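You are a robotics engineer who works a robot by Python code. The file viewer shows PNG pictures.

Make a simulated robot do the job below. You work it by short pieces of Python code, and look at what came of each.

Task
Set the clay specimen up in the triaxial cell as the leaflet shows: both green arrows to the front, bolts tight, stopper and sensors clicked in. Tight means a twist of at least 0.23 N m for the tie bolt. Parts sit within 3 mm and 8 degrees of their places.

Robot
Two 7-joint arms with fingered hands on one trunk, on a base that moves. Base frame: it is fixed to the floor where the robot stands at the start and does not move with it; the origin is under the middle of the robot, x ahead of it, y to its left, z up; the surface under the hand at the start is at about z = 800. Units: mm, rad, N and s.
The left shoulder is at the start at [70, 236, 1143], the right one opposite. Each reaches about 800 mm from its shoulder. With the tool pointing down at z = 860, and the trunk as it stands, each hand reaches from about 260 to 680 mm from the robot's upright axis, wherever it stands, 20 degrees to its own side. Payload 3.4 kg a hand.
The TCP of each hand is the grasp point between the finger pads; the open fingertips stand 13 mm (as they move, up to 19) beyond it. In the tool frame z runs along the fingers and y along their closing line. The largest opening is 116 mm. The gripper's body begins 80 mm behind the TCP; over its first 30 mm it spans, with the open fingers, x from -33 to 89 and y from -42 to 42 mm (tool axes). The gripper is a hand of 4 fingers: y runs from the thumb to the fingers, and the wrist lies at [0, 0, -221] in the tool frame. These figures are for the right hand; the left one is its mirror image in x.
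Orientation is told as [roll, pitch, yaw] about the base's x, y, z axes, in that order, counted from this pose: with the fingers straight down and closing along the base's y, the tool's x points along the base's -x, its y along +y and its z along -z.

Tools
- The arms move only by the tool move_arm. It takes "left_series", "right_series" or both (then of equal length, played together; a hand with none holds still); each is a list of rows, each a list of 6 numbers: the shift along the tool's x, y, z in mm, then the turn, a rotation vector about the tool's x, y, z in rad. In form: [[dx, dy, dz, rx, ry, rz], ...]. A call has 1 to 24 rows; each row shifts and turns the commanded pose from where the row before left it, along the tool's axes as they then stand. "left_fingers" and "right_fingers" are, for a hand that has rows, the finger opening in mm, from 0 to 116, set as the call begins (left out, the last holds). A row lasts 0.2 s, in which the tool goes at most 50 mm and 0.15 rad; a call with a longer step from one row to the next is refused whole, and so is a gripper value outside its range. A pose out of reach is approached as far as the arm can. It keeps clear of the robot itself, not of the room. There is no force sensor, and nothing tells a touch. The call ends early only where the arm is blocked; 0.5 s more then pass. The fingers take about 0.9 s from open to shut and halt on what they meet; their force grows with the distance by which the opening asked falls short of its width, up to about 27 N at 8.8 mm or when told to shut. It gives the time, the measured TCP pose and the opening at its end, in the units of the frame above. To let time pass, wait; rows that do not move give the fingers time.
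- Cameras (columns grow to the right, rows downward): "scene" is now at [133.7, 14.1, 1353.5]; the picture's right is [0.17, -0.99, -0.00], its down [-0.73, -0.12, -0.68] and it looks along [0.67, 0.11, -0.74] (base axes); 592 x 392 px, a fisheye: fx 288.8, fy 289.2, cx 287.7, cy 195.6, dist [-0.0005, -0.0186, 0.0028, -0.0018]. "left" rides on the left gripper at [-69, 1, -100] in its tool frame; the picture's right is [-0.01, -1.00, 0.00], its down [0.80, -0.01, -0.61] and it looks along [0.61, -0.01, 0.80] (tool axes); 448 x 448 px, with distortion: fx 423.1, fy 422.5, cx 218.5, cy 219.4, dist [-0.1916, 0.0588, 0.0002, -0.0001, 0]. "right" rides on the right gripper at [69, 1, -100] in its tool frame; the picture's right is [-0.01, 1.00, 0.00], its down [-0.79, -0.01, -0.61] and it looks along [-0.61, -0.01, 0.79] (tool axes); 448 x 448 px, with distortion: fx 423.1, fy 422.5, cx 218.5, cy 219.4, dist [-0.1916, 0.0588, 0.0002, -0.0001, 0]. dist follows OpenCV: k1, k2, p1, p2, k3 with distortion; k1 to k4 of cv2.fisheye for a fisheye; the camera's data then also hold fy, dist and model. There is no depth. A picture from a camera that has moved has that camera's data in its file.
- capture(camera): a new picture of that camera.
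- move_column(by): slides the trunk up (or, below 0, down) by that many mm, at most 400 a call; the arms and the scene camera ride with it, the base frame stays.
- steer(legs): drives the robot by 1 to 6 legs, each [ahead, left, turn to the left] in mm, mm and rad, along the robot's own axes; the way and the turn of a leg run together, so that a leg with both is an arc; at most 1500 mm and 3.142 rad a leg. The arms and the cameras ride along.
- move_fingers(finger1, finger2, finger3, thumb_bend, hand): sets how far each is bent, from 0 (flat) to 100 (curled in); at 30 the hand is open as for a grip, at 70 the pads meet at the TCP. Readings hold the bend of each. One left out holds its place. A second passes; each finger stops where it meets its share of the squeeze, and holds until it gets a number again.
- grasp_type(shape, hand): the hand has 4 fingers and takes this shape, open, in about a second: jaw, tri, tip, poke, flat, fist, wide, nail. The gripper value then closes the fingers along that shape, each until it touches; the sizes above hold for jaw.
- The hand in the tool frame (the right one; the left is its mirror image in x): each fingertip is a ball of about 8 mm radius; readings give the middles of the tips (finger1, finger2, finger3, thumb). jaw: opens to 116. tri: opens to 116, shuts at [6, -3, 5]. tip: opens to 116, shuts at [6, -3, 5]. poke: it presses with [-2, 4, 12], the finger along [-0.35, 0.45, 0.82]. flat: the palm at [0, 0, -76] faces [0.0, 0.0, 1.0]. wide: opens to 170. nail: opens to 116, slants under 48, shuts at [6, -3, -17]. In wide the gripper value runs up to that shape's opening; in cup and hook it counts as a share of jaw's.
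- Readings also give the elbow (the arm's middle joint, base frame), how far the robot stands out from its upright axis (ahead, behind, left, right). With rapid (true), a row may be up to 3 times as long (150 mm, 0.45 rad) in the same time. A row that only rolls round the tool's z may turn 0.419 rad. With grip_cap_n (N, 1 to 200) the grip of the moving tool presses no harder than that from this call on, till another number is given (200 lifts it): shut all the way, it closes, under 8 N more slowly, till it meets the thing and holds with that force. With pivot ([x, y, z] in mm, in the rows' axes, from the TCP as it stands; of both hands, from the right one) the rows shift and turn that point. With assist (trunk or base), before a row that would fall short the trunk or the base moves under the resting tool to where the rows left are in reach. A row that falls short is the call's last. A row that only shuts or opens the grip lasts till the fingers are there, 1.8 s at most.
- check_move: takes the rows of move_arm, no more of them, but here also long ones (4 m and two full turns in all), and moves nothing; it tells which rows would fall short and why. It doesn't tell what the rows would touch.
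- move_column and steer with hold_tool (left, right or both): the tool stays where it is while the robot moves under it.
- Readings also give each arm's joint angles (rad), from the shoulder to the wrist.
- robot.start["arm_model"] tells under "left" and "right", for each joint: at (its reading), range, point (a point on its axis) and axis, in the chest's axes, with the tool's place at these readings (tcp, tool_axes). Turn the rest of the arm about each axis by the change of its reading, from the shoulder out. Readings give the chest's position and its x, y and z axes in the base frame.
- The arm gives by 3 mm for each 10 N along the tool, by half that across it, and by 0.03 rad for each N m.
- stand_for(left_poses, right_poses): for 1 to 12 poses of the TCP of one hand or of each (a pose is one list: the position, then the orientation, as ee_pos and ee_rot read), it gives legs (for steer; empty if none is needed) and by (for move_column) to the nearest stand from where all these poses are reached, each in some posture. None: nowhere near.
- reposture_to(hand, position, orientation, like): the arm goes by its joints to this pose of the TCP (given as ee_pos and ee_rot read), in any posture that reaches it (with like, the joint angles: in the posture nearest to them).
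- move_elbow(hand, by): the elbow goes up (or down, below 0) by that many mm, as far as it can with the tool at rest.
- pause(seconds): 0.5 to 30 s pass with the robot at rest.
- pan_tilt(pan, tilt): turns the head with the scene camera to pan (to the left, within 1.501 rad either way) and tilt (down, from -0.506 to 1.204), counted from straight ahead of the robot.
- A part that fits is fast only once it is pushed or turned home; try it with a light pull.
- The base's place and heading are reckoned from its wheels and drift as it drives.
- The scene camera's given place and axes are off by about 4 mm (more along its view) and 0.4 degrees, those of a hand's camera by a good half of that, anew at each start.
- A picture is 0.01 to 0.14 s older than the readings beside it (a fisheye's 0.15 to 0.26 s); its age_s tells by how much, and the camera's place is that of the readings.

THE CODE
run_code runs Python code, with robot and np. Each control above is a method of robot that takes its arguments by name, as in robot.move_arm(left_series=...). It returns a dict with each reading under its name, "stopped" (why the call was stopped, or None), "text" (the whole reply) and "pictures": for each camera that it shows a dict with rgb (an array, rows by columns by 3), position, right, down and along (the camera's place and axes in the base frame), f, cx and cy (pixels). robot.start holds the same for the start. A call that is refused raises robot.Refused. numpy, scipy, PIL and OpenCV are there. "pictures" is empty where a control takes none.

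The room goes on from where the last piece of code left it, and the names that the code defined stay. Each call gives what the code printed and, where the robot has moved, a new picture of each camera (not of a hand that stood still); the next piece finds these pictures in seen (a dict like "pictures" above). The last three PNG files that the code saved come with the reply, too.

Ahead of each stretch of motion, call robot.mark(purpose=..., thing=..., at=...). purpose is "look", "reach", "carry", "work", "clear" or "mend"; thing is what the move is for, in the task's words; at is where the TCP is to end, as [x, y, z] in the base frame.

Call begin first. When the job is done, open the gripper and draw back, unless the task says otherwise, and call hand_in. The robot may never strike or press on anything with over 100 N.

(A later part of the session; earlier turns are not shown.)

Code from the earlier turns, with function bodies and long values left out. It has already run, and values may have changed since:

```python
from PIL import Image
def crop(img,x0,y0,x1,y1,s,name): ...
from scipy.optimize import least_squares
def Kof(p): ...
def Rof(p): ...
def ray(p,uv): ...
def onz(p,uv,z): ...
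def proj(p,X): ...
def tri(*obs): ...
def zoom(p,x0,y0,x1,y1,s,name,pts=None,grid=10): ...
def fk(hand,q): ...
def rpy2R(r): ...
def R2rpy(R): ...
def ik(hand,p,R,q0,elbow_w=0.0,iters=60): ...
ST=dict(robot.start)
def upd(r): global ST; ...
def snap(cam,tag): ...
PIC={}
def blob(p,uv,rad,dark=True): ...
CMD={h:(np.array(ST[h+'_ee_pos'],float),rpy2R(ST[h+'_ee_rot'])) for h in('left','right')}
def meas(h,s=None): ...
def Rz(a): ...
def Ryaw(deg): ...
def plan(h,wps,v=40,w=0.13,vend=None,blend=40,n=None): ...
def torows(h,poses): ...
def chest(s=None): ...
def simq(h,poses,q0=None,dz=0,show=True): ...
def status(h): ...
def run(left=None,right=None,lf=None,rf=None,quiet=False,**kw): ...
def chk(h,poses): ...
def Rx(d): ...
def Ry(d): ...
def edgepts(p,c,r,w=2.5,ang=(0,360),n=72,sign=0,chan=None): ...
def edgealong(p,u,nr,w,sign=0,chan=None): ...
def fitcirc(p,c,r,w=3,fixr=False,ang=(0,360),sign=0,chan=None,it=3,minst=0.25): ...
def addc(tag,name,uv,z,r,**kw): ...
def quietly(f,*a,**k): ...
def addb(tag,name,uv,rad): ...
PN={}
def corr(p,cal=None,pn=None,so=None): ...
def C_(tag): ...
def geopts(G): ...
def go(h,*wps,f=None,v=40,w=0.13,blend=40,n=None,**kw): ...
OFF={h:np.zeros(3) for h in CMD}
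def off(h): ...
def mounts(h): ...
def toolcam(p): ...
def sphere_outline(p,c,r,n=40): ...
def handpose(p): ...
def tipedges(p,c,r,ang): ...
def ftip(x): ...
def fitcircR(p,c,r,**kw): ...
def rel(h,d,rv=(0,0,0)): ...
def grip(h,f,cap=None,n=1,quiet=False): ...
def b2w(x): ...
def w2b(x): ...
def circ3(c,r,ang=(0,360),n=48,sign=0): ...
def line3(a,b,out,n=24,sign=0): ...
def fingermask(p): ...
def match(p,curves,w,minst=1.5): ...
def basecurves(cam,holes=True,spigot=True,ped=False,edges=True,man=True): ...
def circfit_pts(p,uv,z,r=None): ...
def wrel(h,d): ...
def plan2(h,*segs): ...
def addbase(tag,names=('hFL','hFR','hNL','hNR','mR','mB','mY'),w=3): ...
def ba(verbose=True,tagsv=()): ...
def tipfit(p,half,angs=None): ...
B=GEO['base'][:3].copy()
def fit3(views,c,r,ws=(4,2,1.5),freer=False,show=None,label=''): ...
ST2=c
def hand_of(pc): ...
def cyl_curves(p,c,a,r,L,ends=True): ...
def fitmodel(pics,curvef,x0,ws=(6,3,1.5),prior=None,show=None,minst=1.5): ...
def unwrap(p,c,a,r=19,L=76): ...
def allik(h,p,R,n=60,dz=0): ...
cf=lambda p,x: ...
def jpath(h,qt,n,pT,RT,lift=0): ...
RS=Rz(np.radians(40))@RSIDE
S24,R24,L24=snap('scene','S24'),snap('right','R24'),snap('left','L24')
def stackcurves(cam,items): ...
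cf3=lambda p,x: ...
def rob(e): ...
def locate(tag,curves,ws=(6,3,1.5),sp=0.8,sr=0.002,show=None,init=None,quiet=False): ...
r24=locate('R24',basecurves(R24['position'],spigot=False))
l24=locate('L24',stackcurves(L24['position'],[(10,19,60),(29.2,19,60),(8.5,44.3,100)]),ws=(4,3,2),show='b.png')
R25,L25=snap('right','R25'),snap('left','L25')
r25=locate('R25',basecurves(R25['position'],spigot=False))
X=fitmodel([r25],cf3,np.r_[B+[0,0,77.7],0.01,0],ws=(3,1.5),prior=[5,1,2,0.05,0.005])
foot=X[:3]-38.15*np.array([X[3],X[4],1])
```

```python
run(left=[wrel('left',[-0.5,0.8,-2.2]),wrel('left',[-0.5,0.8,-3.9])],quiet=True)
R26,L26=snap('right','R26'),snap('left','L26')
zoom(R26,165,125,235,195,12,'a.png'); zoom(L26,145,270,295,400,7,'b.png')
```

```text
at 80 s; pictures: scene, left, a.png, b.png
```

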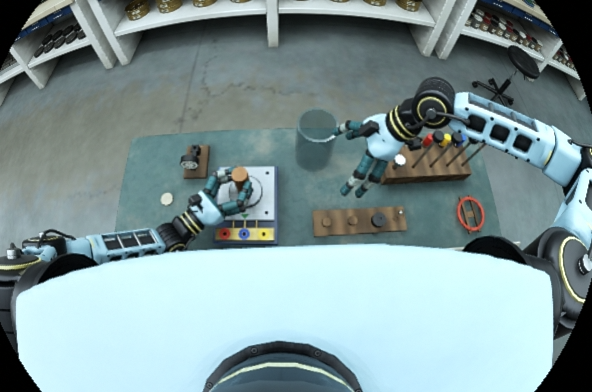

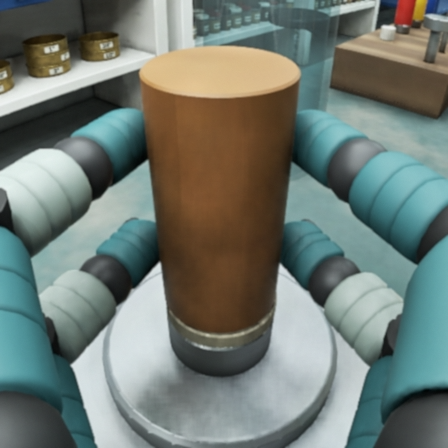

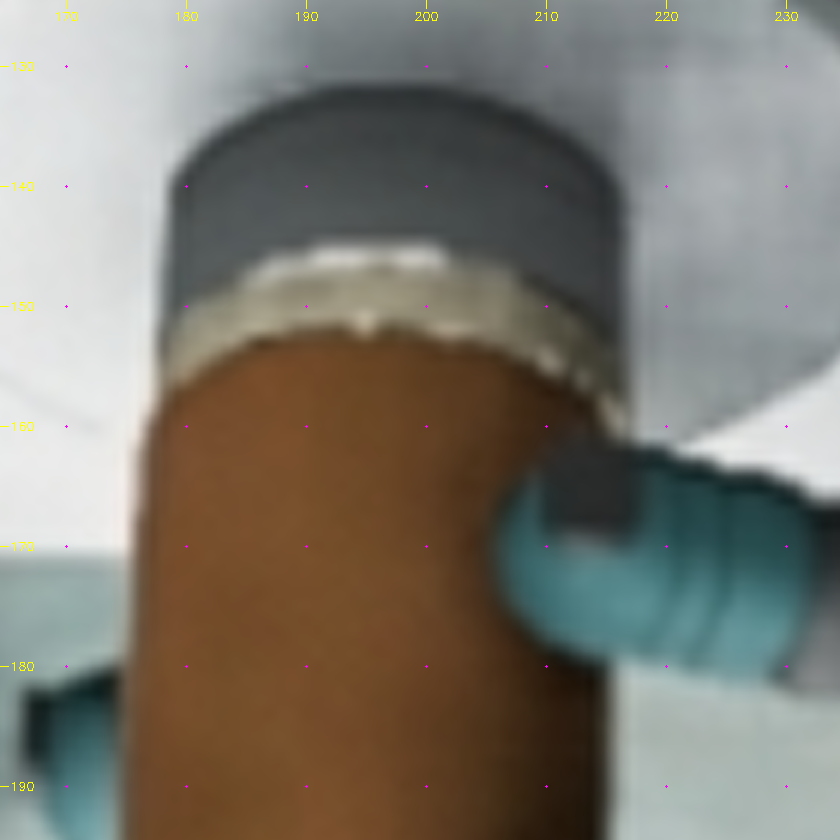

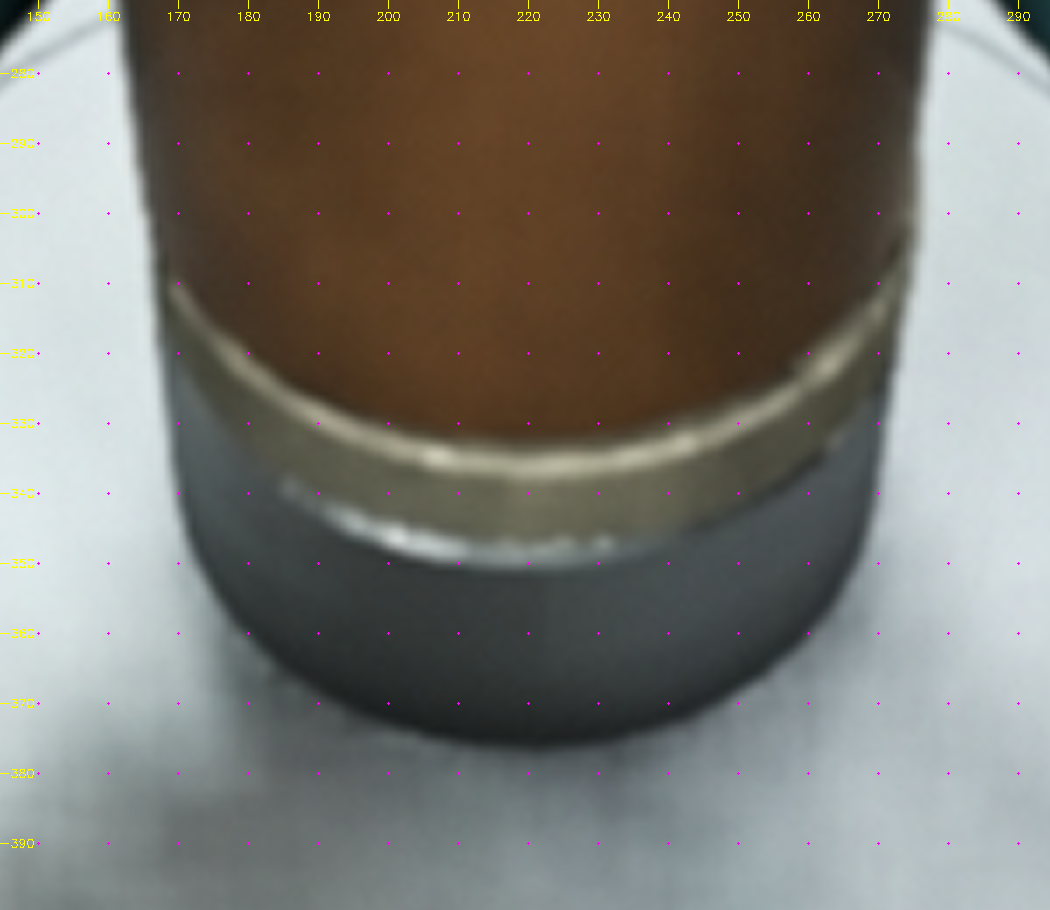

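```python
robot.mark(purpose='clear',thing='clay specimen',at=[680,350,910])
grip('left',70,cap=1,quiet=True)
R27,L27=snap('right','R27'),snap('left','L27')
r27=locate('R27',basecurves(R27['position'],spigot=False))
X=fitmodel([r27],cf3,np.r_[B+[0,0,74.5],0,0],ws=(3,1.5),prior=[5,0.2,2,0.05,0.005]); print(X[:3]-B)
print('dial',tri((C_('L4'),[333,32]),(C_('S3'),[189.5,164.5]),(C_('S0'),[194.3,123])), 'socket',tri((C_('L4'),[422.8,15.8]),(C_('S3'),[194.5,148]),(C_('R17'),[44,250])))
def handpts(h,gap):
    """spheres (centre in tool frame, radius) that cover the hand"""
    s=1 if h=='right' else -1; y=gap/2+8; S=[]
    for sx in(19,-19):
        for sy in(1,-1):
            k=max(y+16,44); S+=[((sx,sy*y,5),9),((sx,sy*(y+k)/2,-17),10),((sx,sy*k,-38),11),((sx,sy*(k+30)/2,-60),11)]
    for z in(-95,-120): S+=[((0,18,z),36),((0,-18,z),36)]
    S+=[((s*69,0,-108),24),((s*45,0,-115),18),((-s*42,0,-105),16),((0,0,-160),42),((0,0,-200),48),((0,0,-225),55)]
    return np.array([a for a,b in S],float),np.array([b for a,b in S],float)
def dcyl(X,c,r,z0,z1):
    dr=np.hypot(X[:,0]-c[0],X[:,1]-c[1])-r; dz=np.maximum(z0-X[:,2],X[:,2]-z1)
    return np.where((dr<0)&(dz<0),np.maximum(dr,dz),np.hypot(np.clip(dr,0,None),np.clip(dz,0,None)))
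OBST={'stack':(B,19,800,940),'dial':((850,440),35,800,895),'socket':((895,438),22,800,870),'post':((429,267),8,800,915),'bush':((486,272),18,800,852),'base':(B,106,800,827),'man':((632,279),80,800,827),'tube':((850,85),52,800,975),'table':((600,100),900,700,800)}
def clear(h,poses,gap,skip=()):
    Pn,rad=handpts(h,gap); out={}
    for k,o in OBST.items():
        if k in skip: continue
        d=[(dcyl(p+Pn@R.T,*o)-rad).min() for p,R in poses]; out[k]=(round(float(min(d))),int(np.argmin(d)))
    print('clearance',{k:v for k,v in out.items() if v[0]<60}); return out
c,C=chest(); ST2H=np.r_[ST2[:2],880.]; RT=Ryaw(0)
p1=plan2('left',([CMD['left'][0]-RS[:,2]*85+[0,0,10]],dict(v=25)))
qa=simq('left',p1,show=False)[-1][0]
qt,e=ik('left',C.T@(ST2H+[0,0,60]-c),C.T@RT,[1.2,1.2,-1.9,1.9,-1.9,1.1,-0.5]); print(qt.round(2).tolist(),e)
def jpath2(h,q0,qt,n,P0,PT_,lift=0):
    keep=(CMD[h],ST[h+'_joint angles']); CMD[h]=P0; ST[h+'_joint angles']=list(q0)
    out=jpath(h,qt,n,PT_[0],PT_[1],lift); CMD[h],ST[h+'_joint angles']=keep; return out
p2=jpath2('left',qa,qt,16,p1[-1],(ST2H+[0,0,60],RT),lift=10)
ps=p1+p2+[(ST2H+[0,0,30],RT),(ST2H,RT)]
print(np.abs(np.array(torows('left',ps))).max(0).round(2).tolist(),len(ps)); clear('left',ps,70); simq('left',ps); chk('left',ps)
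```

```text
R27 located: pn [-0.02, -0.06, 0.57] [ 0.  -0.1 -0.8] inliers 161 / 166 rms 0.22
fit [744.741, 276.031, 900.394, -0.004, -0.001] med 0.13 [69]
[ 1.2  2.  73.7]
dial (array([817.8, 423.1, 865.7]), [1.0, 0.7, 0.4]) socket (array([884.4, 422.2, 840.9]), [0.4, 0.6, 0.7])
[1.3, 1.25, -1.85, 1.93, -1.86, 1.11, -0.8] 1.9911480665417072e-07
[10.01, 14.71, 30.0, 0.07, 0.1, 0.07] 23
clearance {'stack': (14, 0), 'dial': (-14, 13), 'socket': (43, 13), 'base': (20, 0), 'man': (20, 0), 'table': (38, 11)}
   0 [736.1 285.6 902.2] [0.34, 0.83, -1.55, 1.44, -2.27, -0.89, -1.76] err 0.0 elbow [ 499.  606. 1149.]
   5 [701.3 340.3 905.2] [0.31, 1.02, -1.58, 1.55, -2.29, -0.93, -1.71] err 0.0 elbow [ 480.  641. 1183.]
   10 [770.2 366.1 876.2] [0.62, 1.12, -1.62, 1.72, -2.19, -0.19, -1.37] err 0.0 elbow [ 512.  657. 1224.]
   15 [781.7 433.6 887.2] [0.93, 1.2, -1.68, 1.84, -1.99, 0.51, -1.1] err 0.0 elbow [ 528.  667. 1265.]
   20 [746.1 506.8 940. ] [1.11, 1.26, -1.63, 1.93, -1.9, 1.16, -0.82] err 0.0 elbow [ 527.  674. 1292.]
   22 [746.1 506.8 880. ] [1.02, 1.16, -1.69, 1.78, -1.96, 1.03, -0.82] err 0.0 elbow [ 543.  661. 1268.]
check: every row is in reach
left fingertips at the last pose, as now bent (base frame): [[764.0, 550.0, 876.0], [726.0, 550.0, 876.0], [726.0, 465.0, 876.0], [764.0, 465.0, 876.0]]
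at 81 s; pictures: scene, left
```

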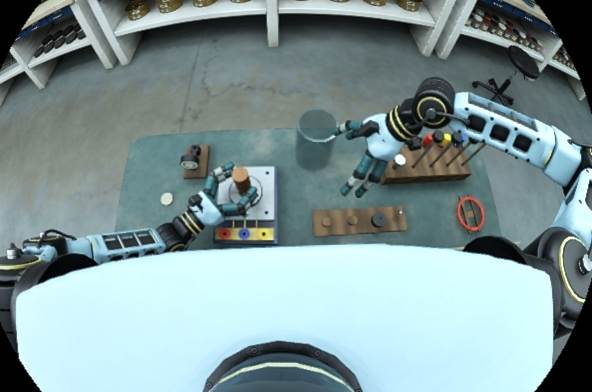

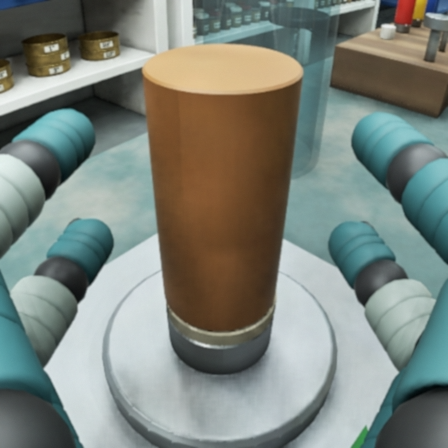

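```python
OBST['dial']=((828,423),31,800,895); OBST['socket']=((880,422),20,800,845)
p1=plan2('left',([CMD['left'][0]-RS[:,2]*90+[0,0,25]],dict(v=25)))
qa=simq('left',p1,show=False)[-1][0]
TOP=np.array([728,515,975.])
qt,e=ik('left',C.T@(TOP-c),C.T@RT,[1.3,1.35,-1.8,2.1,-1.9,1.2,-0.8]); print(qt.round(2).tolist(),e)
p2=jpath2('left',qa,qt,16,p1[-1],(TOP,RT),lift=10)
p3=[(TOP+(ST2H-TOP)*t,RT) for t in (0.35,0.75,1)]
ps=p1+p2+p3
print(np.abs(np.array(torows('left',ps))).max(0).round(2).tolist(),len(ps)); clear('left',ps,70); simq('left',ps); chk('left',ps)
```

```text
[1.31, 1.38, -1.78, 2.06, -1.85, 1.19, -0.82] 3.1053051414266954e-06
[12.07, 15.35, 38.0, 0.07, 0.11, 0.07] 24
clearance {'stack': (14, 0), 'dial': (-6, 12), 'base': (22, 0), 'man': (22, 0), 'table': (46, 0)}
   0 [735.7 286.2 904.5] [0.34, 0.84, -1.54, 1.46, -2.27, -0.89, -1.76] err 0.0 elbow [ 498.  608. 1151.]
   6 [716.8 346.2 913.4] [0.37, 1.11, -1.57, 1.67, -2.26, -0.75, -1.66] err 0.0 elbow [ 483.  654. 1204.]
   12 [777.3 399.4 900.5] [0.82, 1.25, -1.69, 1.87, -2.08, 0.12, -1.27] err 0.0 elbow [ 511.  673. 1262.]
   18 [747.4 491.5 951.3] [1.06, 1.36, -1.59, 2.03, -1.9, 1.01, -0.93] err 0.0 elbow [ 505.  684. 1300.]
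   23 [746.1 506.8 880. ] [0.99, 1.16, -1.65, 1.78, -1.97, 1.03, -0.82] err 0.0 elbow [ 541.  662. 1266.]
check: every row is in reach
left fingertips at the last pose, as now bent (base frame): [[764.0, 550.0, 876.0], [726.0, 550.0, 876.0], [725.0, 465.0, 876.0], [763.0, 465.0, 876.0]]
at 81 s; pictures: scene
```

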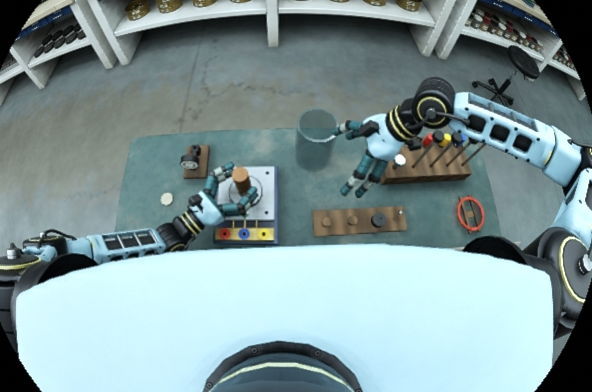

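```python
p1=plan2('left',([CMD['left'][0]-RS[:,2]*90+[0,0,40]],dict(v=27)))
qa=simq('left',p1,show=False)[-1][0]
TOP=np.array([722,512,985.])
qt,e=ik('left',C.T@(TOP-c),C.T@RT,qt)
p2=jpath2('left',qa,qt,16,p1[-1],(TOP,RT),lift=38)
p3=[(TOP+(ST2H-TOP)*t,RT) for t in (0.35,0.75,1)]
ps=p1+p2+p3
print(np.abs(np.array(torows('left',ps))).max(0).round(2).tolist(),len(ps)); cl=clear('left',ps,70); simq('left',ps)
r=robot.check_move(left_series=torows('left',ps)); print(r['text'][:100])
assert cl['dial'][0]>18 and 'every row is in reach' in r['text']
robot.mark(purpose='mend',thing='porous stone',at=[746,507,812])
run(left=ps)
R28,L28=snap('right','R28'),snap('left','L28')
```

```text
[12.57, 13.99, 42.0, 0.07, 0.11, 0.07] 24
clearance {'stack': (14, 0), 'dial': (12, 11), 'base': (24, 0), 'man': (24, 0), 'table': (49, 0)}
   0 [735.7 286.2 906.7] [0.34, 0.85, -1.54, 1.47, -2.27, -0.88, -1.76] err 0.0 elbow [ 498.  609. 1152.]
   6 [715.  345.2 937.3] [0.37, 1.18, -1.56, 1.78, -2.24, -0.71, -1.68] err 0.0 elbow [ 478.  665. 1220.]
   12 [771.1 395.7 941.4] [0.87, 1.35, -1.66, 2.02, -2.02, 0.2, -1.3] err 0.0 elbow [ 496.  683. 1283.]
   18 [740.9 488.  970.5] [1.07, 1.39, -1.56, 2.09, -1.88, 1.05, -0.92] err 0.0 elbow [ 497.  687. 1306.]
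   23 [746.1 506.8 880. ] [0.98, 1.16, -1.64, 1.78, -1.97, 1.04, -0.82] err 0.0 elbow [ 541.  662. 1265.]
every row is in reach
left fingertips at the last pose, as now bent (base frame): [[764.0, 550.0, 87
Traceback (most recent call last):
  File "code58", line 11, in <module>
    assert cl['dial'][0]>18 and 'every row is in reach' in r['text']
           ^^^^^^^^^^^^^^^^^^^^^^^^^^^^^^^^^^^^^^^^^^^^^^^^^^^^^^^^^
AssertionError
at 81 s; pictures: scene
```

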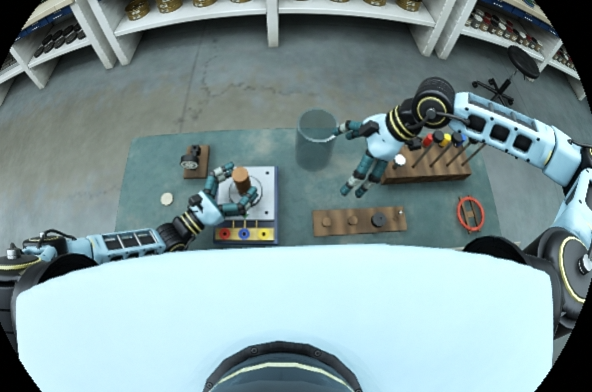

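```python
p2=jpath2('left',qa,qt,16,p1[-1],(TOP,RT),lift=60)
p2=[(p+np.array([-14,6,0])*np.sin(np.pi*(i+1)/16),R) for i,(p,R) in enumerate(p2)]
ps=p1+p2+p3
cl=clear('left',ps,70); simq('left',ps)
r=robot.check_move(left_series=torows('left',ps)); print(r['text'][:100])
assert cl['dial'][0]>22 and 'every row is in reach' in r['text']
robot.mark(purpose='mend',thing='porous stone',at=[746,507,812])
run(left=ps)
R28,L28=snap('right','R28'),snap('left','L28')
```

```text
clearance {'stack': (14, 0), 'dial': (30, 23), 'base': (24, 0), 'man': (24, 0), 'table': (49, 0)}
   0 [735.7 286.2 906.7] [0.34, 0.85, -1.54, 1.47, -2.27, -0.88, -1.76] err 0.0 elbow [ 498.  609. 1152.]
   6 [709.7 347.5 944.5] [0.36, 1.21, -1.56, 1.82, -2.24, -0.71, -1.69] err 0.0 elbow [ 474.  669. 1227.]
   12 [757.1 401.7 963.4] [0.81, 1.44, -1.58, 2.12, -1.98, 0.23, -1.34] err 0.0 elbow [ 476.  690. 1298.]
   18 [735.5 490.3 977.2] [0.99, 1.42, -1.46, 2.12, -1.88, 1.07, -0.92] err 0.0 elbow [ 488.  689. 1307.]
   23 [746.1 506.8 880. ] [0.9, 1.16, -1.54, 1.78, -1.99, 1.07, -0.84] err 0.0 elbow [ 536.  662. 1259.]
every row is in reach
left fingertips at the last pose, as now bent (base frame): [[763.0, 550.0, 87
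left t 86.8 pos [745.9 508.5 880.7] rpy [0.004, 0.004, -0.005] off [-0.2  1.7  0.7] [0.004, 0.004, -0.005] gap 70.9 
   q [0.717, 1.166, -1.33, 1.806, -2.044, 1.127, -0.859] elbow [525.2, 663.2, 1245.2] chest [360.2, 188.4, 1341.6] 
   tips [[-18.9, 43.1, 5.0], [18.9, 42.5, 5.0], [19.1, -43.3, 4.9], [-19.5, -43.0, 4.7]] [46.0, 46.0, 46.0, 45.0]
at 87 s; pictures: scene, left
```

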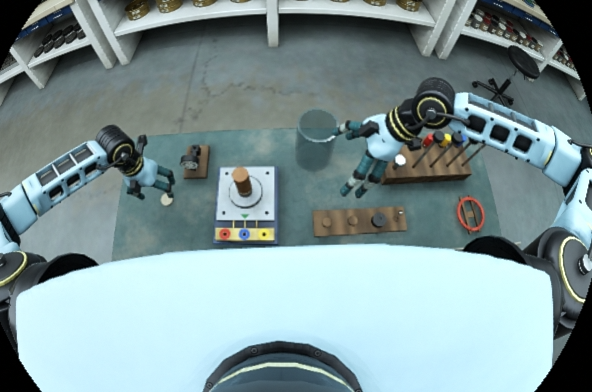

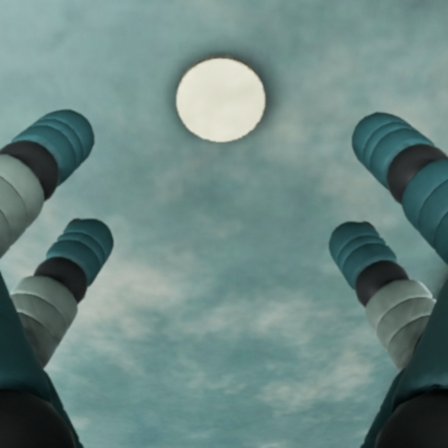

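```python
q=toolcam(L28); c2,e,E=fitcircR(q,onz(q,[221,100],74),19.0,sign=-1,w=5); print('stone in tool',c2,e,fitcirc(q,onz(q,[221,100],74.3),19.0,sign=-1)[:2])
r=upd(robot.grasp_type(shape='nail',hand='left')); status('left')
run(left=[rel('left',[c2[0]*.4,c2[1]*.4,18]),rel('left',[c2[0],c2[1],36]),rel('left',[c2[0],c2[1],44])],lf=47)
R29,L29=snap('right','R29'),snap('left','L29')
zoom(R29,150,170,270,290,7,'a.png')
```

```text
stone in tool [-0.8  0.3 74.7] 0.04319090835671702 (array([-1. ,  0.3, 74.3]), np.float64(18.95847640724602))
left t 87.7 pos [746.3 508.  880.5] rpy [0.002, 0.001, -0.002] off [0.2 1.2 0.5] [0.002, 0.001, -0.002] gap 115.7 
   q [0.716, 1.166, -1.33, 1.808, -2.047, 1.124, -0.857] elbow [525.2, 663.2, 1245.2] chest [360.2, 188.4, 1341.6] 
   tips [[-19.4, 65.9, 4.8], [18.9, 66.2, 4.7], [19.0, -64.8, 3.8], [-19.0, -65.6, 5.1]] [30.0, 30.0, 31.0, 26.0] 
left t 88.9 pos [744.2 507.7 837.6] rpy [0.002, 0.001, -0.002] off [-2.7  0.6  1.6] [0.002, 0.001, -0.002] gap 58.5 
   q [0.667, 1.079, -1.358, 1.67, -2.087, 1.038, -0.878] elbow [531.3, 651.6, 1227.5] chest [360.2, 188.4, 1341.6] 
   tips [[-19.2, 35.1, -6.2], [18.5, 35.6, -5.8], [19.1, -33.0, -7.7], [-19.4, -33.8, -7.2]] [52.0, 52.0, 54.0, 48.0]
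at 89 s; pictures: scene, left, a.png
```

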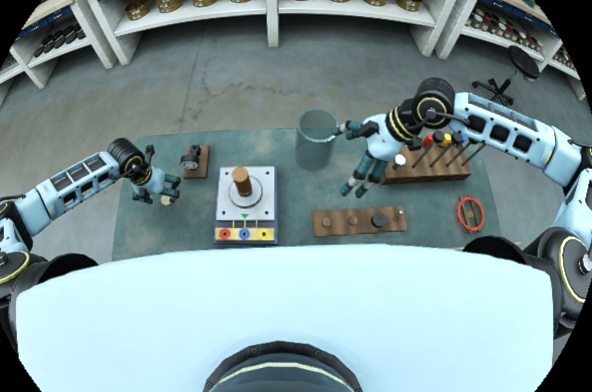

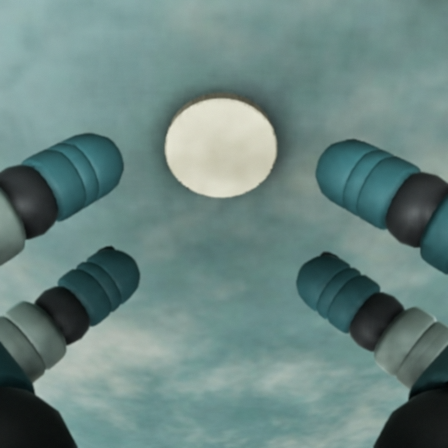

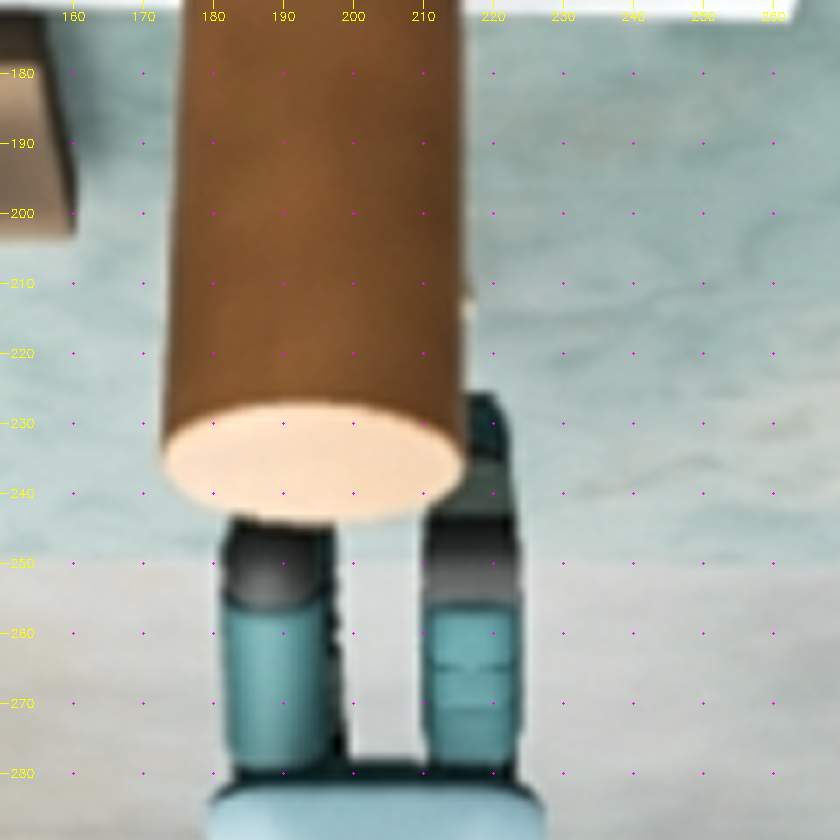

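```python
L30=snap('left','L30'); q=toolcam(L30)
for uv,x in (([96,161],-19),([345,168],-19),([116,272],19),([320,277],19)):
    d=ray(q,uv)[0]; t=(x-q['position'][0])/d[0]; print(q['position']+t*d)
c2,e,E=fitcircR(q,onz(q,[221,148],30.5),19.0,sign=-1,w=5); print('stone in tool',c2,e)
zoom(L30,40,80,400,340,3.2,'a.png',grid=20)
```

```text
[-19.   30.7  -9.2]
[-19.  -28.7 -11.8]
[19.  31.3 -8.4]
[ 19.  -28.9 -10. ]
stone in tool [-0.6  0.4 30.4] 0.04107555899869553
at 89 s; pictures: a.png
```

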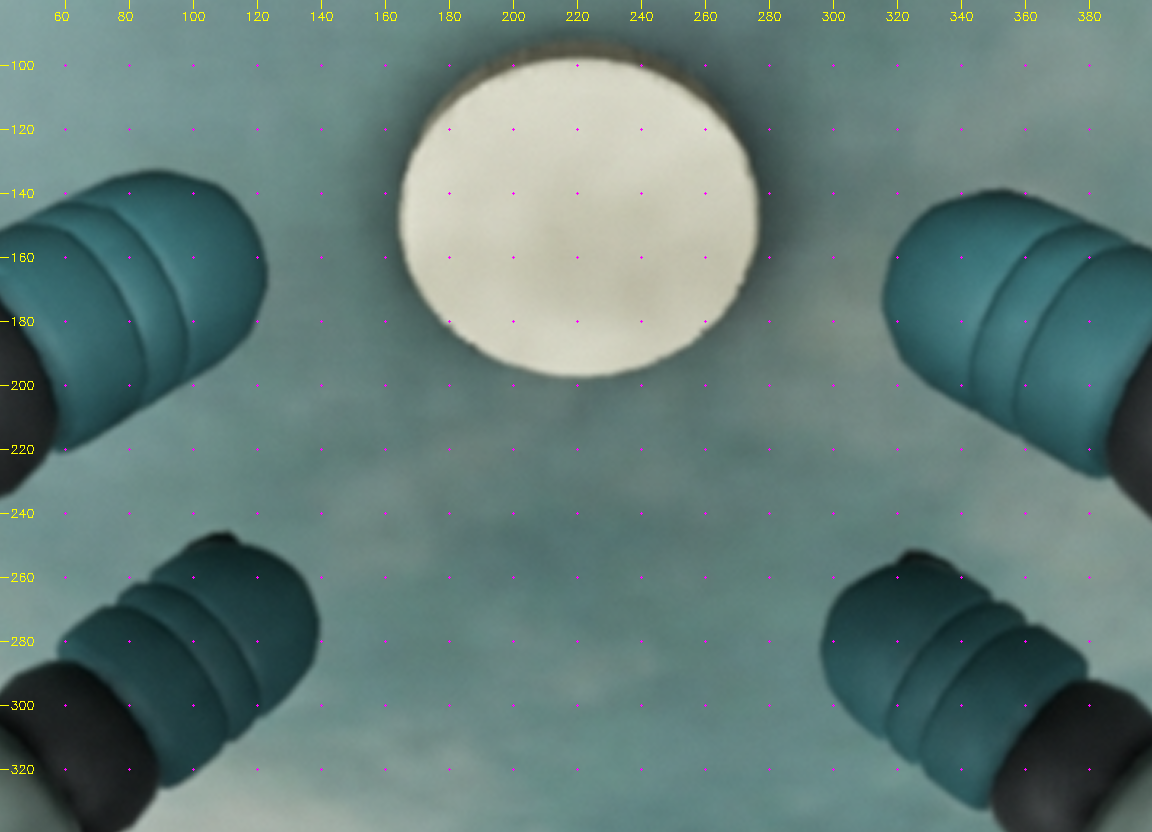

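```python
r=upd(robot.grasp_type(shape='jaw',hand='left'))
run(left=[rel('left',[-0.6,0,5]),rel('left',[-0.6,0,11]),rel('left',[-0.6,0,16]),rel('left',[-0.6,0,20]),rel('left',[-0.6,0,22.5]),rel('left',[-0.6,0,24.2])],lf=34,grip_cap_n=10)
L31=snap('left','L31'); q=toolcam(L31); c2,e,E=fitcircR(q,onz(q,[221,186],6.3),19.0,sign=0,w=4); print('stone in tool',c2,e)
```

```text
left t 91.9 pos [746.5 508.8 813.9] rpy [0.002, 0.003, -0.002] off [-1.   1.7  2.1] [0.002, 0.003, -0.002] gap 33.3 
   q [0.644, 1.025, -1.368, 1.583, -2.1, 0.997, -0.899] elbow [537.4, 639.0, 1212.8] chest [360.0, 188.2, 1341.6] 
   tips [[-18.8, 22.8, 4.0], [19.4, 23.2, 3.3], [19.6, -22.9, 4.5], [-18.8, -24.4, 3.7]] [60.0, 60.0, 60.0, 58.0] 
stone in tool [0.6 0.7 7.4] 0.07499780668348066
at 92 s; pictures: scene, left
```

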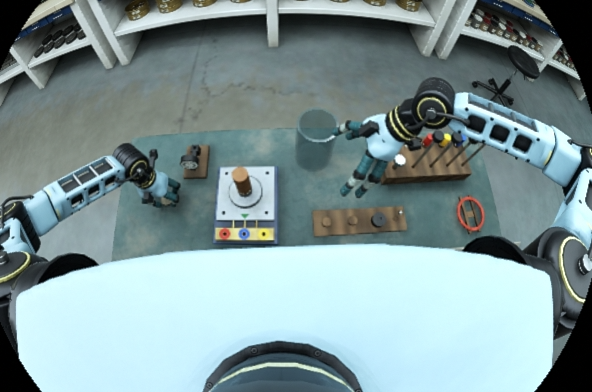

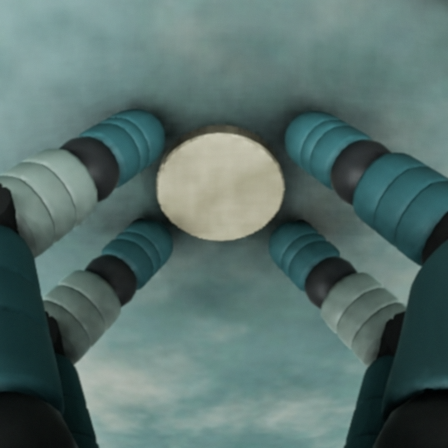

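```python
grip('left',0,cap=4)
L32=snap('left','L32'); q=toolcam(L32); c2,e,E=fitcircR(q,onz(q,[221,186],7),19.0,sign=0,w=3); print('stone in tool',c2,e)
run(left=[wrel('left',[0,0,4]),wrel('left',[0,0,10])])
L33=snap('left','L33'); q=toolcam(L33); c2,e,E=fitcircR(q,onz(q,[221,186],7),19.0,sign=0,w=3); print('stone in tool',c2,e)
a=zoom(L32,130,90,310,290,3,'a.png'); b=zoom(L33,130,90,310,290,3,'a.png'); Image.fromarray(np.hstack([a,b])).save('a.png')
```

```text
left t 92.8 pos [746.2 507.6 813.8] rpy [0.002, 0.0, -0.004] off [-1.3  0.5  2. ] [0.002, -0.0, -0.004] gap 15.1 
   q [0.644, 1.026, -1.368, 1.587, -2.103, 0.995, -0.897] elbow [537.4, 639.0, 1212.8] chest [359.7, 187.7, 1341.7] 
   tips [[-18.6, 15.7, 4.0], [19.0, 16.8, 5.5], [18.5, -16.9, 5.1], [-19.0, -17.3, 4.5]] [64.0, 64.0, 64.0, 65.0] 
stone in tool [ 0.1 -0.   8. ] 0.05356471286200204
left t 93.9 pos [745.8 507.6 822.3] rpy [0.002, 0.001, -0.004] off [-1.7  0.5  0.5] [0.002, 0.001, -0.004] gap 15.1 
   q [0.651, 1.045, -1.363, 1.62, -2.1, 1.014, -0.888] elbow [535.8, 647.6, 1218.5] chest [360.2, 188.3, 1341.6] 
   tips [[-18.7, 12.2, 2.9], [18.6, 11.6, 2.5], [19.0, -11.9, 2.7], [-19.2, -13.1, 3.6]] [68.0, 68.0, 67.0, 65.0] 
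stone in tool [-1.7  0.5  7.7] 0.1329320269409351
at 94 s; pictures: scene, left, a.png
```

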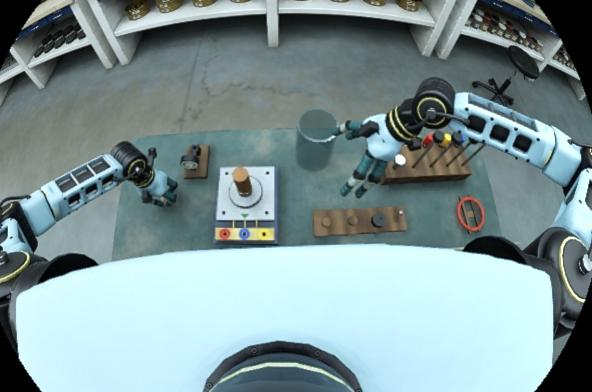

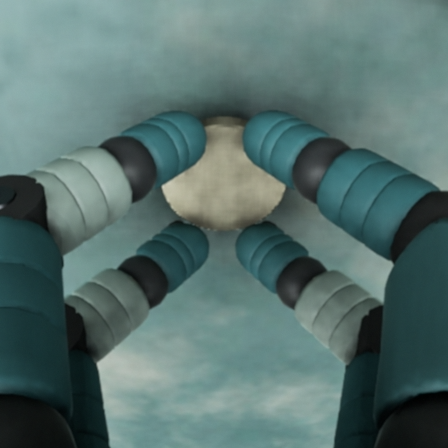

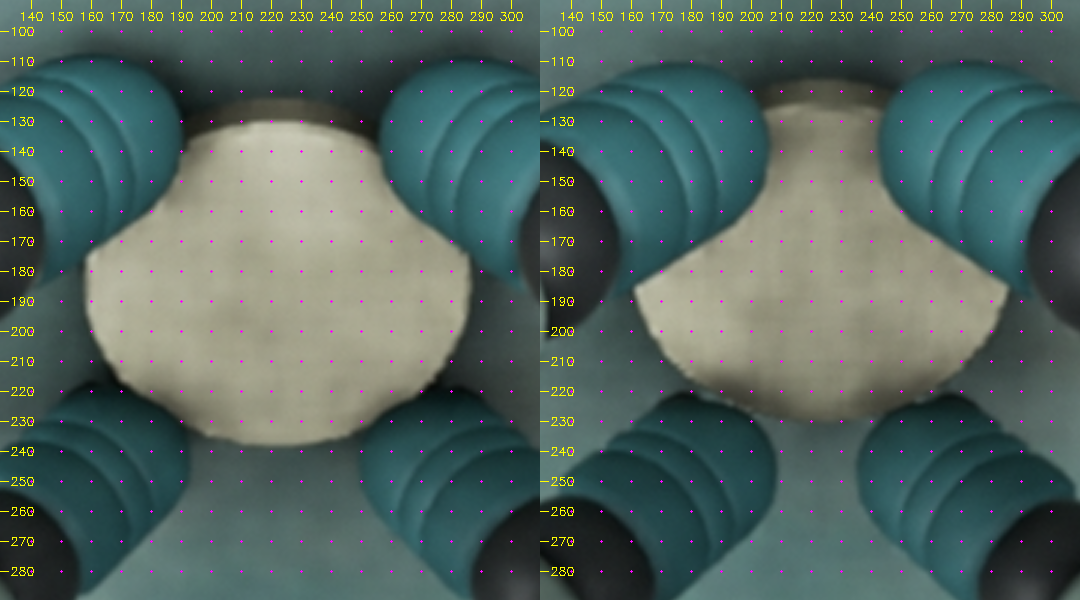

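```python
L34=snap('left','L34'); R34=snap('right','R34'); q=toolcam(L34)
a=zoom(L33,130,90,310,290,3,'a.png'); b=zoom(L34,130,90,310,290,3,'a.png'); Image.fromarray(np.hstack([a,b])).save('a.png')
zoom(R34,180,180,250,260,12,'b.png')
print([circfit_pts(toolcam(L33),[[222,123.5],[161.5,186],[285,186],[222,230],[180,219],[265,219]],z) for z in (8,10,12)])
```

```text
[(array([-2.2, -0.3,  8. ]), np.float64(18.580183475929008)), (array([-0.9, -0.3, 10. ]), np.float64(18.933467318879835)), (array([ 0.3, -0.4, 12. ]), np.float64(19.28675109891812))]
at 94 s; pictures: a.png, b.png
```

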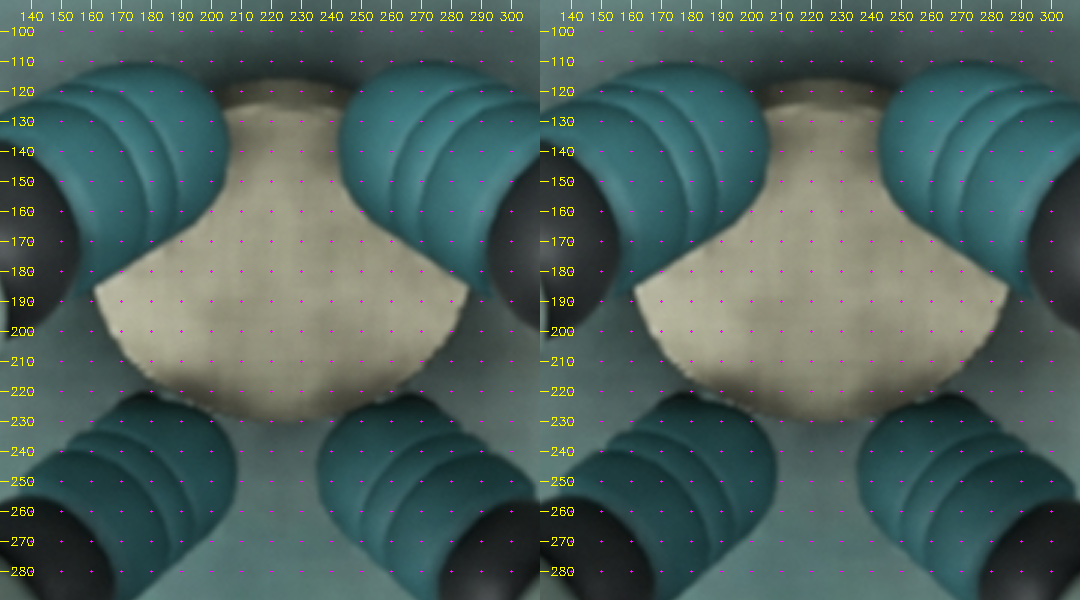

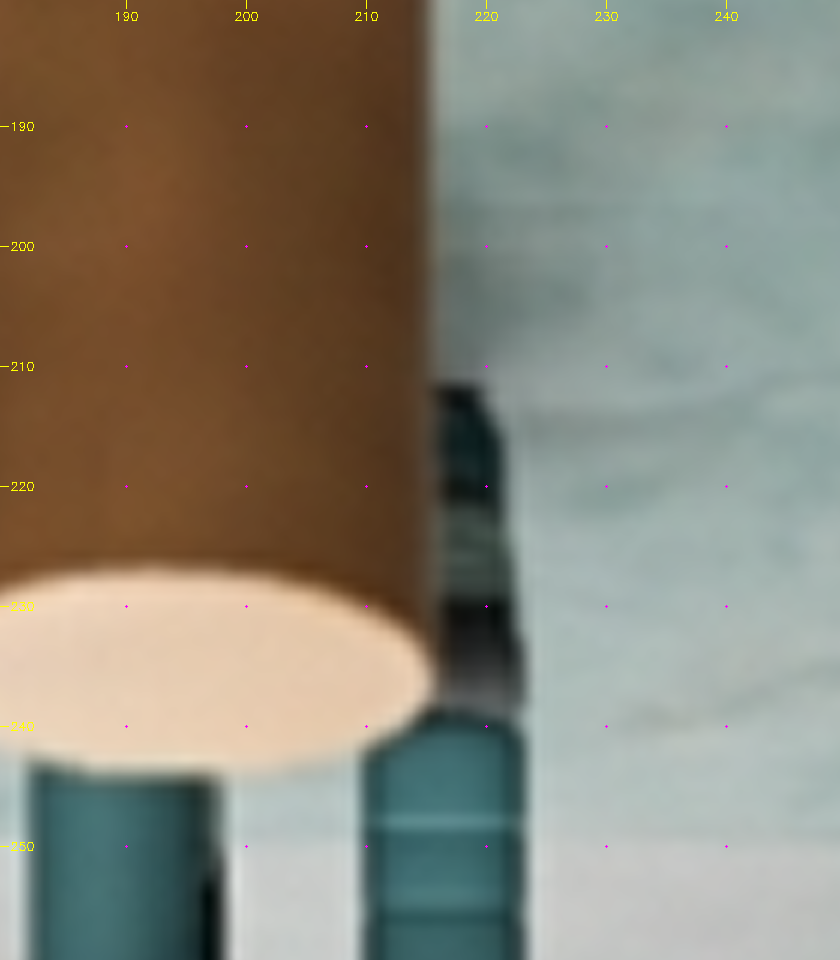

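```python
r=upd(robot.pause(seconds=3)); status('left')
L35=snap('left','L35')
for pp in (L33,L35):
    q=toolcam(pp); E,stg=edgealong(pp,np.array([[222,116.],[222,124],[222,230],[168,205],[278,205]]),np.array([[0,1.],[0,1],[0,1],[1,0],[1,0]]),3); print(E.round(2).tolist())
a=zoom(L33,130,90,310,290,3,'a.png'); b=zoom(L35,130,90,310,290,3,'a.png'); Image.fromarray(np.hstack([a,b])).save('a.png')
```

```text
left t 96.9 pos [745.9 507.7 822.2] rpy [0.002, 0.001, -0.002] off [-1.6  0.6  0.4] [0.002, 0.001, -0.002] gap 15.1 
   q [0.651, 1.045, -1.363, 1.62, -2.1, 1.014, -0.888] elbow [535.8, 647.6, 1218.5] chest [360.3, 188.4, 1341.6] 
   tips [[-18.7, 12.2, 2.9], [19.4, 11.9, 2.9], [18.7, -12.4, 3.0], [-19.2, -13.1, 3.6]] [68.0, 68.0, 67.0, 65.0] 
[[222.0, 116.13], [222.0, 125.28], [222.0, 228.72], [169.74, 205.0], [276.68, 205.0]]
[[222.0, 116.08], [222.0, 125.68], [222.0, 228.51], [169.9, 205.0], [277.19, 205.0]]
at 97 s; pictures: scene, a.png
```

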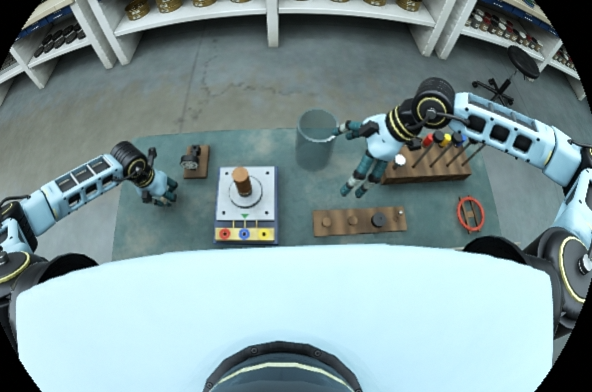

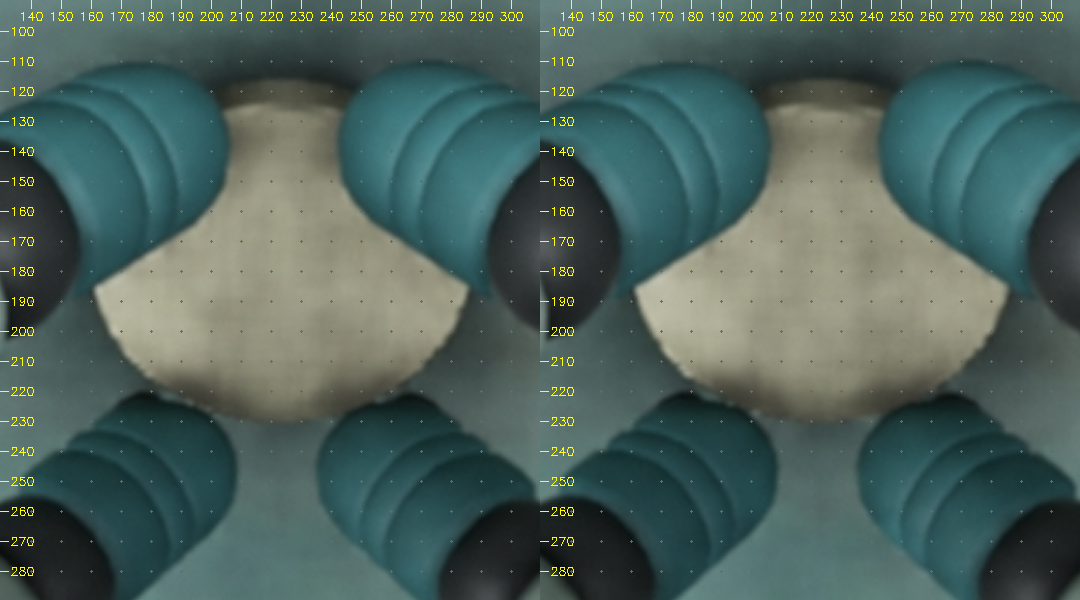

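```python
OFF['left']=np.array([-1.5,0.6,0.5])
p0=CMD['left'][0]; HOV=B+[-0.7,0.3,113+16.4+12]-OFF['left']
ps=plan2('left',([p0+[0,0,16]],dict(v=8)),([p0+[-10,-10,90],np.r_[HOV[:2]+[-5,90],992],HOV+[0,0,26],HOV],dict(v=26,blend=24)))
print(len(ps)); clear('left',ps,16)
robot.mark(purpose='carry',thing='porous stone',at=[744,274,956])
run(left=ps)
R36,L36=snap('right','R36'),snap('left','L36')
zoom(R36,150,190,240,290,9,'a.png'); zoom(L36,130,20,310,260,4,'b.png')
```

```text
19
clearance {'stack': (14, 18), 'dial': (31, 0), 'table': (11, 0)}
left t 101.7 pos [741.7 274.2 969.1] rpy [0.003, 0.001, -0.004] off [-2.7  0.5  1.5] [0.003, 0.001, -0.004] gap 15.0 
   q [0.911, 0.613, -1.353, 1.934, -2.133, 1.588, -0.312] elbow [622.8, 555.4, 1200.2] chest [361.4, 187.0, 1342.7] 
   tips [[-18.5, 10.8, 3.7], [19.4, 11.9, 2.9], [19.4, -12.0, 2.8], [-19.2, -13.1, 3.6]] [68.0, 69.0, 68.0, 65.0]
at 102 s; pictures: scene, left, a.png, b.png
```

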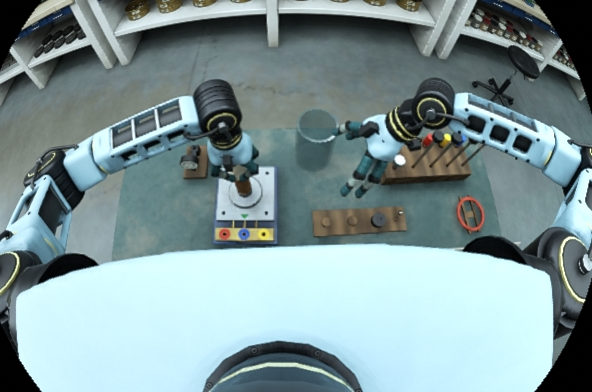

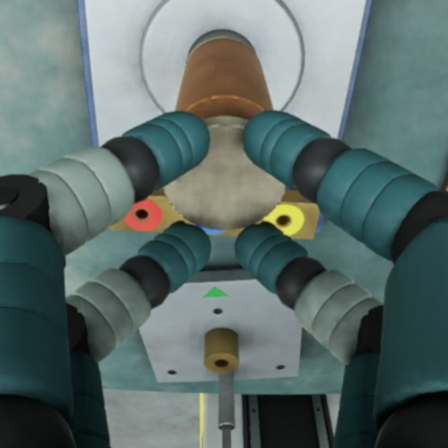

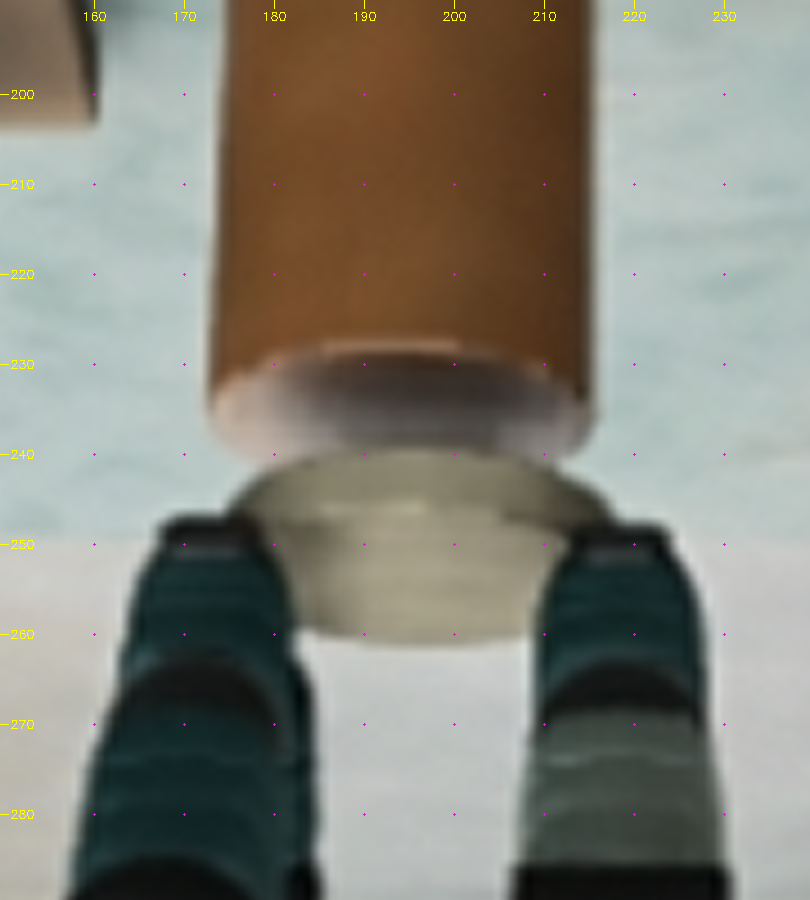

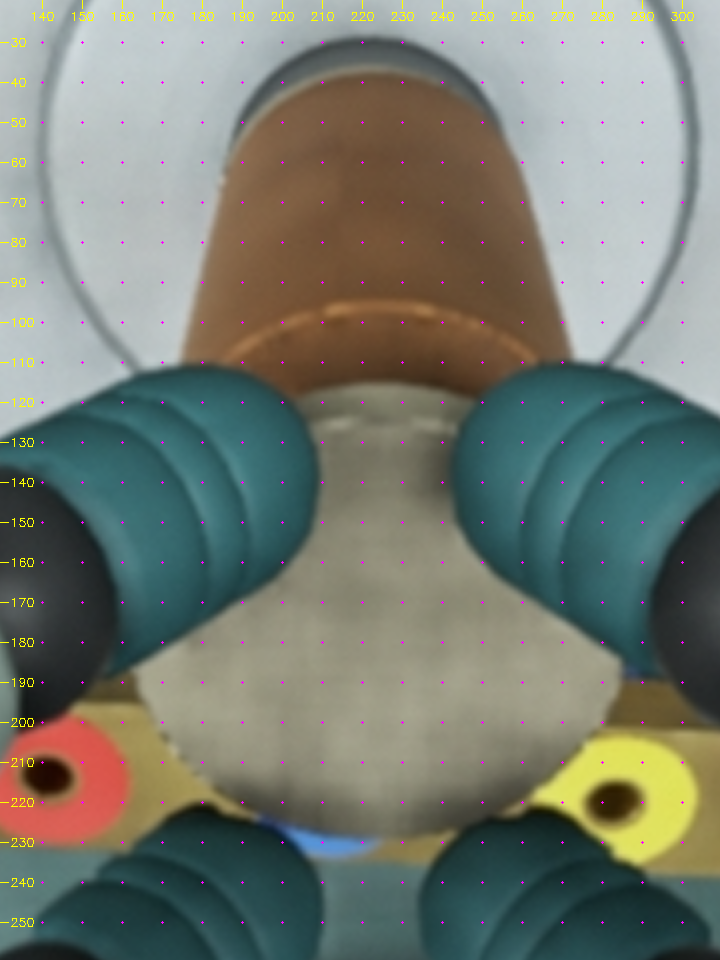

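```python
r36=locate('R36',basecurves(R36['position'],spigot=False)); l36=locate('L36',basecurves(L36['position'],spigot=False))
cf3=lambda p,x: cyl_curves(p,x[:3],[x[3],x[4],1],19,76.0)
X=fitmodel([r36,l36],cf3,np.r_[B+[0.5,-0.5,74.5],0,0],ws=(3,1.5),prior=[5,5,2,0.002,0.002],show='a.png'); print('specimen',X[:3]-B)
SPT=fit3([(r36,100,0),(l36,50,0)],B+[0.8,-0.8,112.3],19,ws=(2,1.5),label='specimen top rim',show='b.png')
bt=fit3([(r36,60,0),(l36,20,0)],B+[-1,-1,125],19,ws=(3,2,1.5),label='stone bottom',show='c.png')
tp=fit3([(r36,(130,230),0),(l36,(95,265),0)],B+[-1,-1,131],19,ws=(3,2,1.5),label='stone top')
```

```text
R36 located: pn [0.13, -1.52, 0.43] [-0.4  0.5 -1.2] inliers 186 / 188 rms 0.24
L36 located: pn [-0.62, -0.55, -0.12] [-0.6  0.8  1.3] inliers 49 / 57 rms 0.22
fit [744.614, 273.302, 901.887, -0.0, 0.0] med 0.14 [65, 46]
specimen [ 1.1 -0.7 75.1]
specimen top rim centre [744.9 272.3 940.8] rel base [1.38, -1.67, 114.1] r 19.00 med 0.25 [36, 26]
stone bottom centre [742.5 273.4 950.2] rel base [-1.02, -0.64, 123.44] r 19.00 med 0.08 [38, 40]
stone top centre [741.8 273.3 956.1] rel base [-1.79, -0.73, 129.36] r 19.00 med 0.14 [33, 19]
at 102 s; pictures: a.png, b.png, c.png
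```

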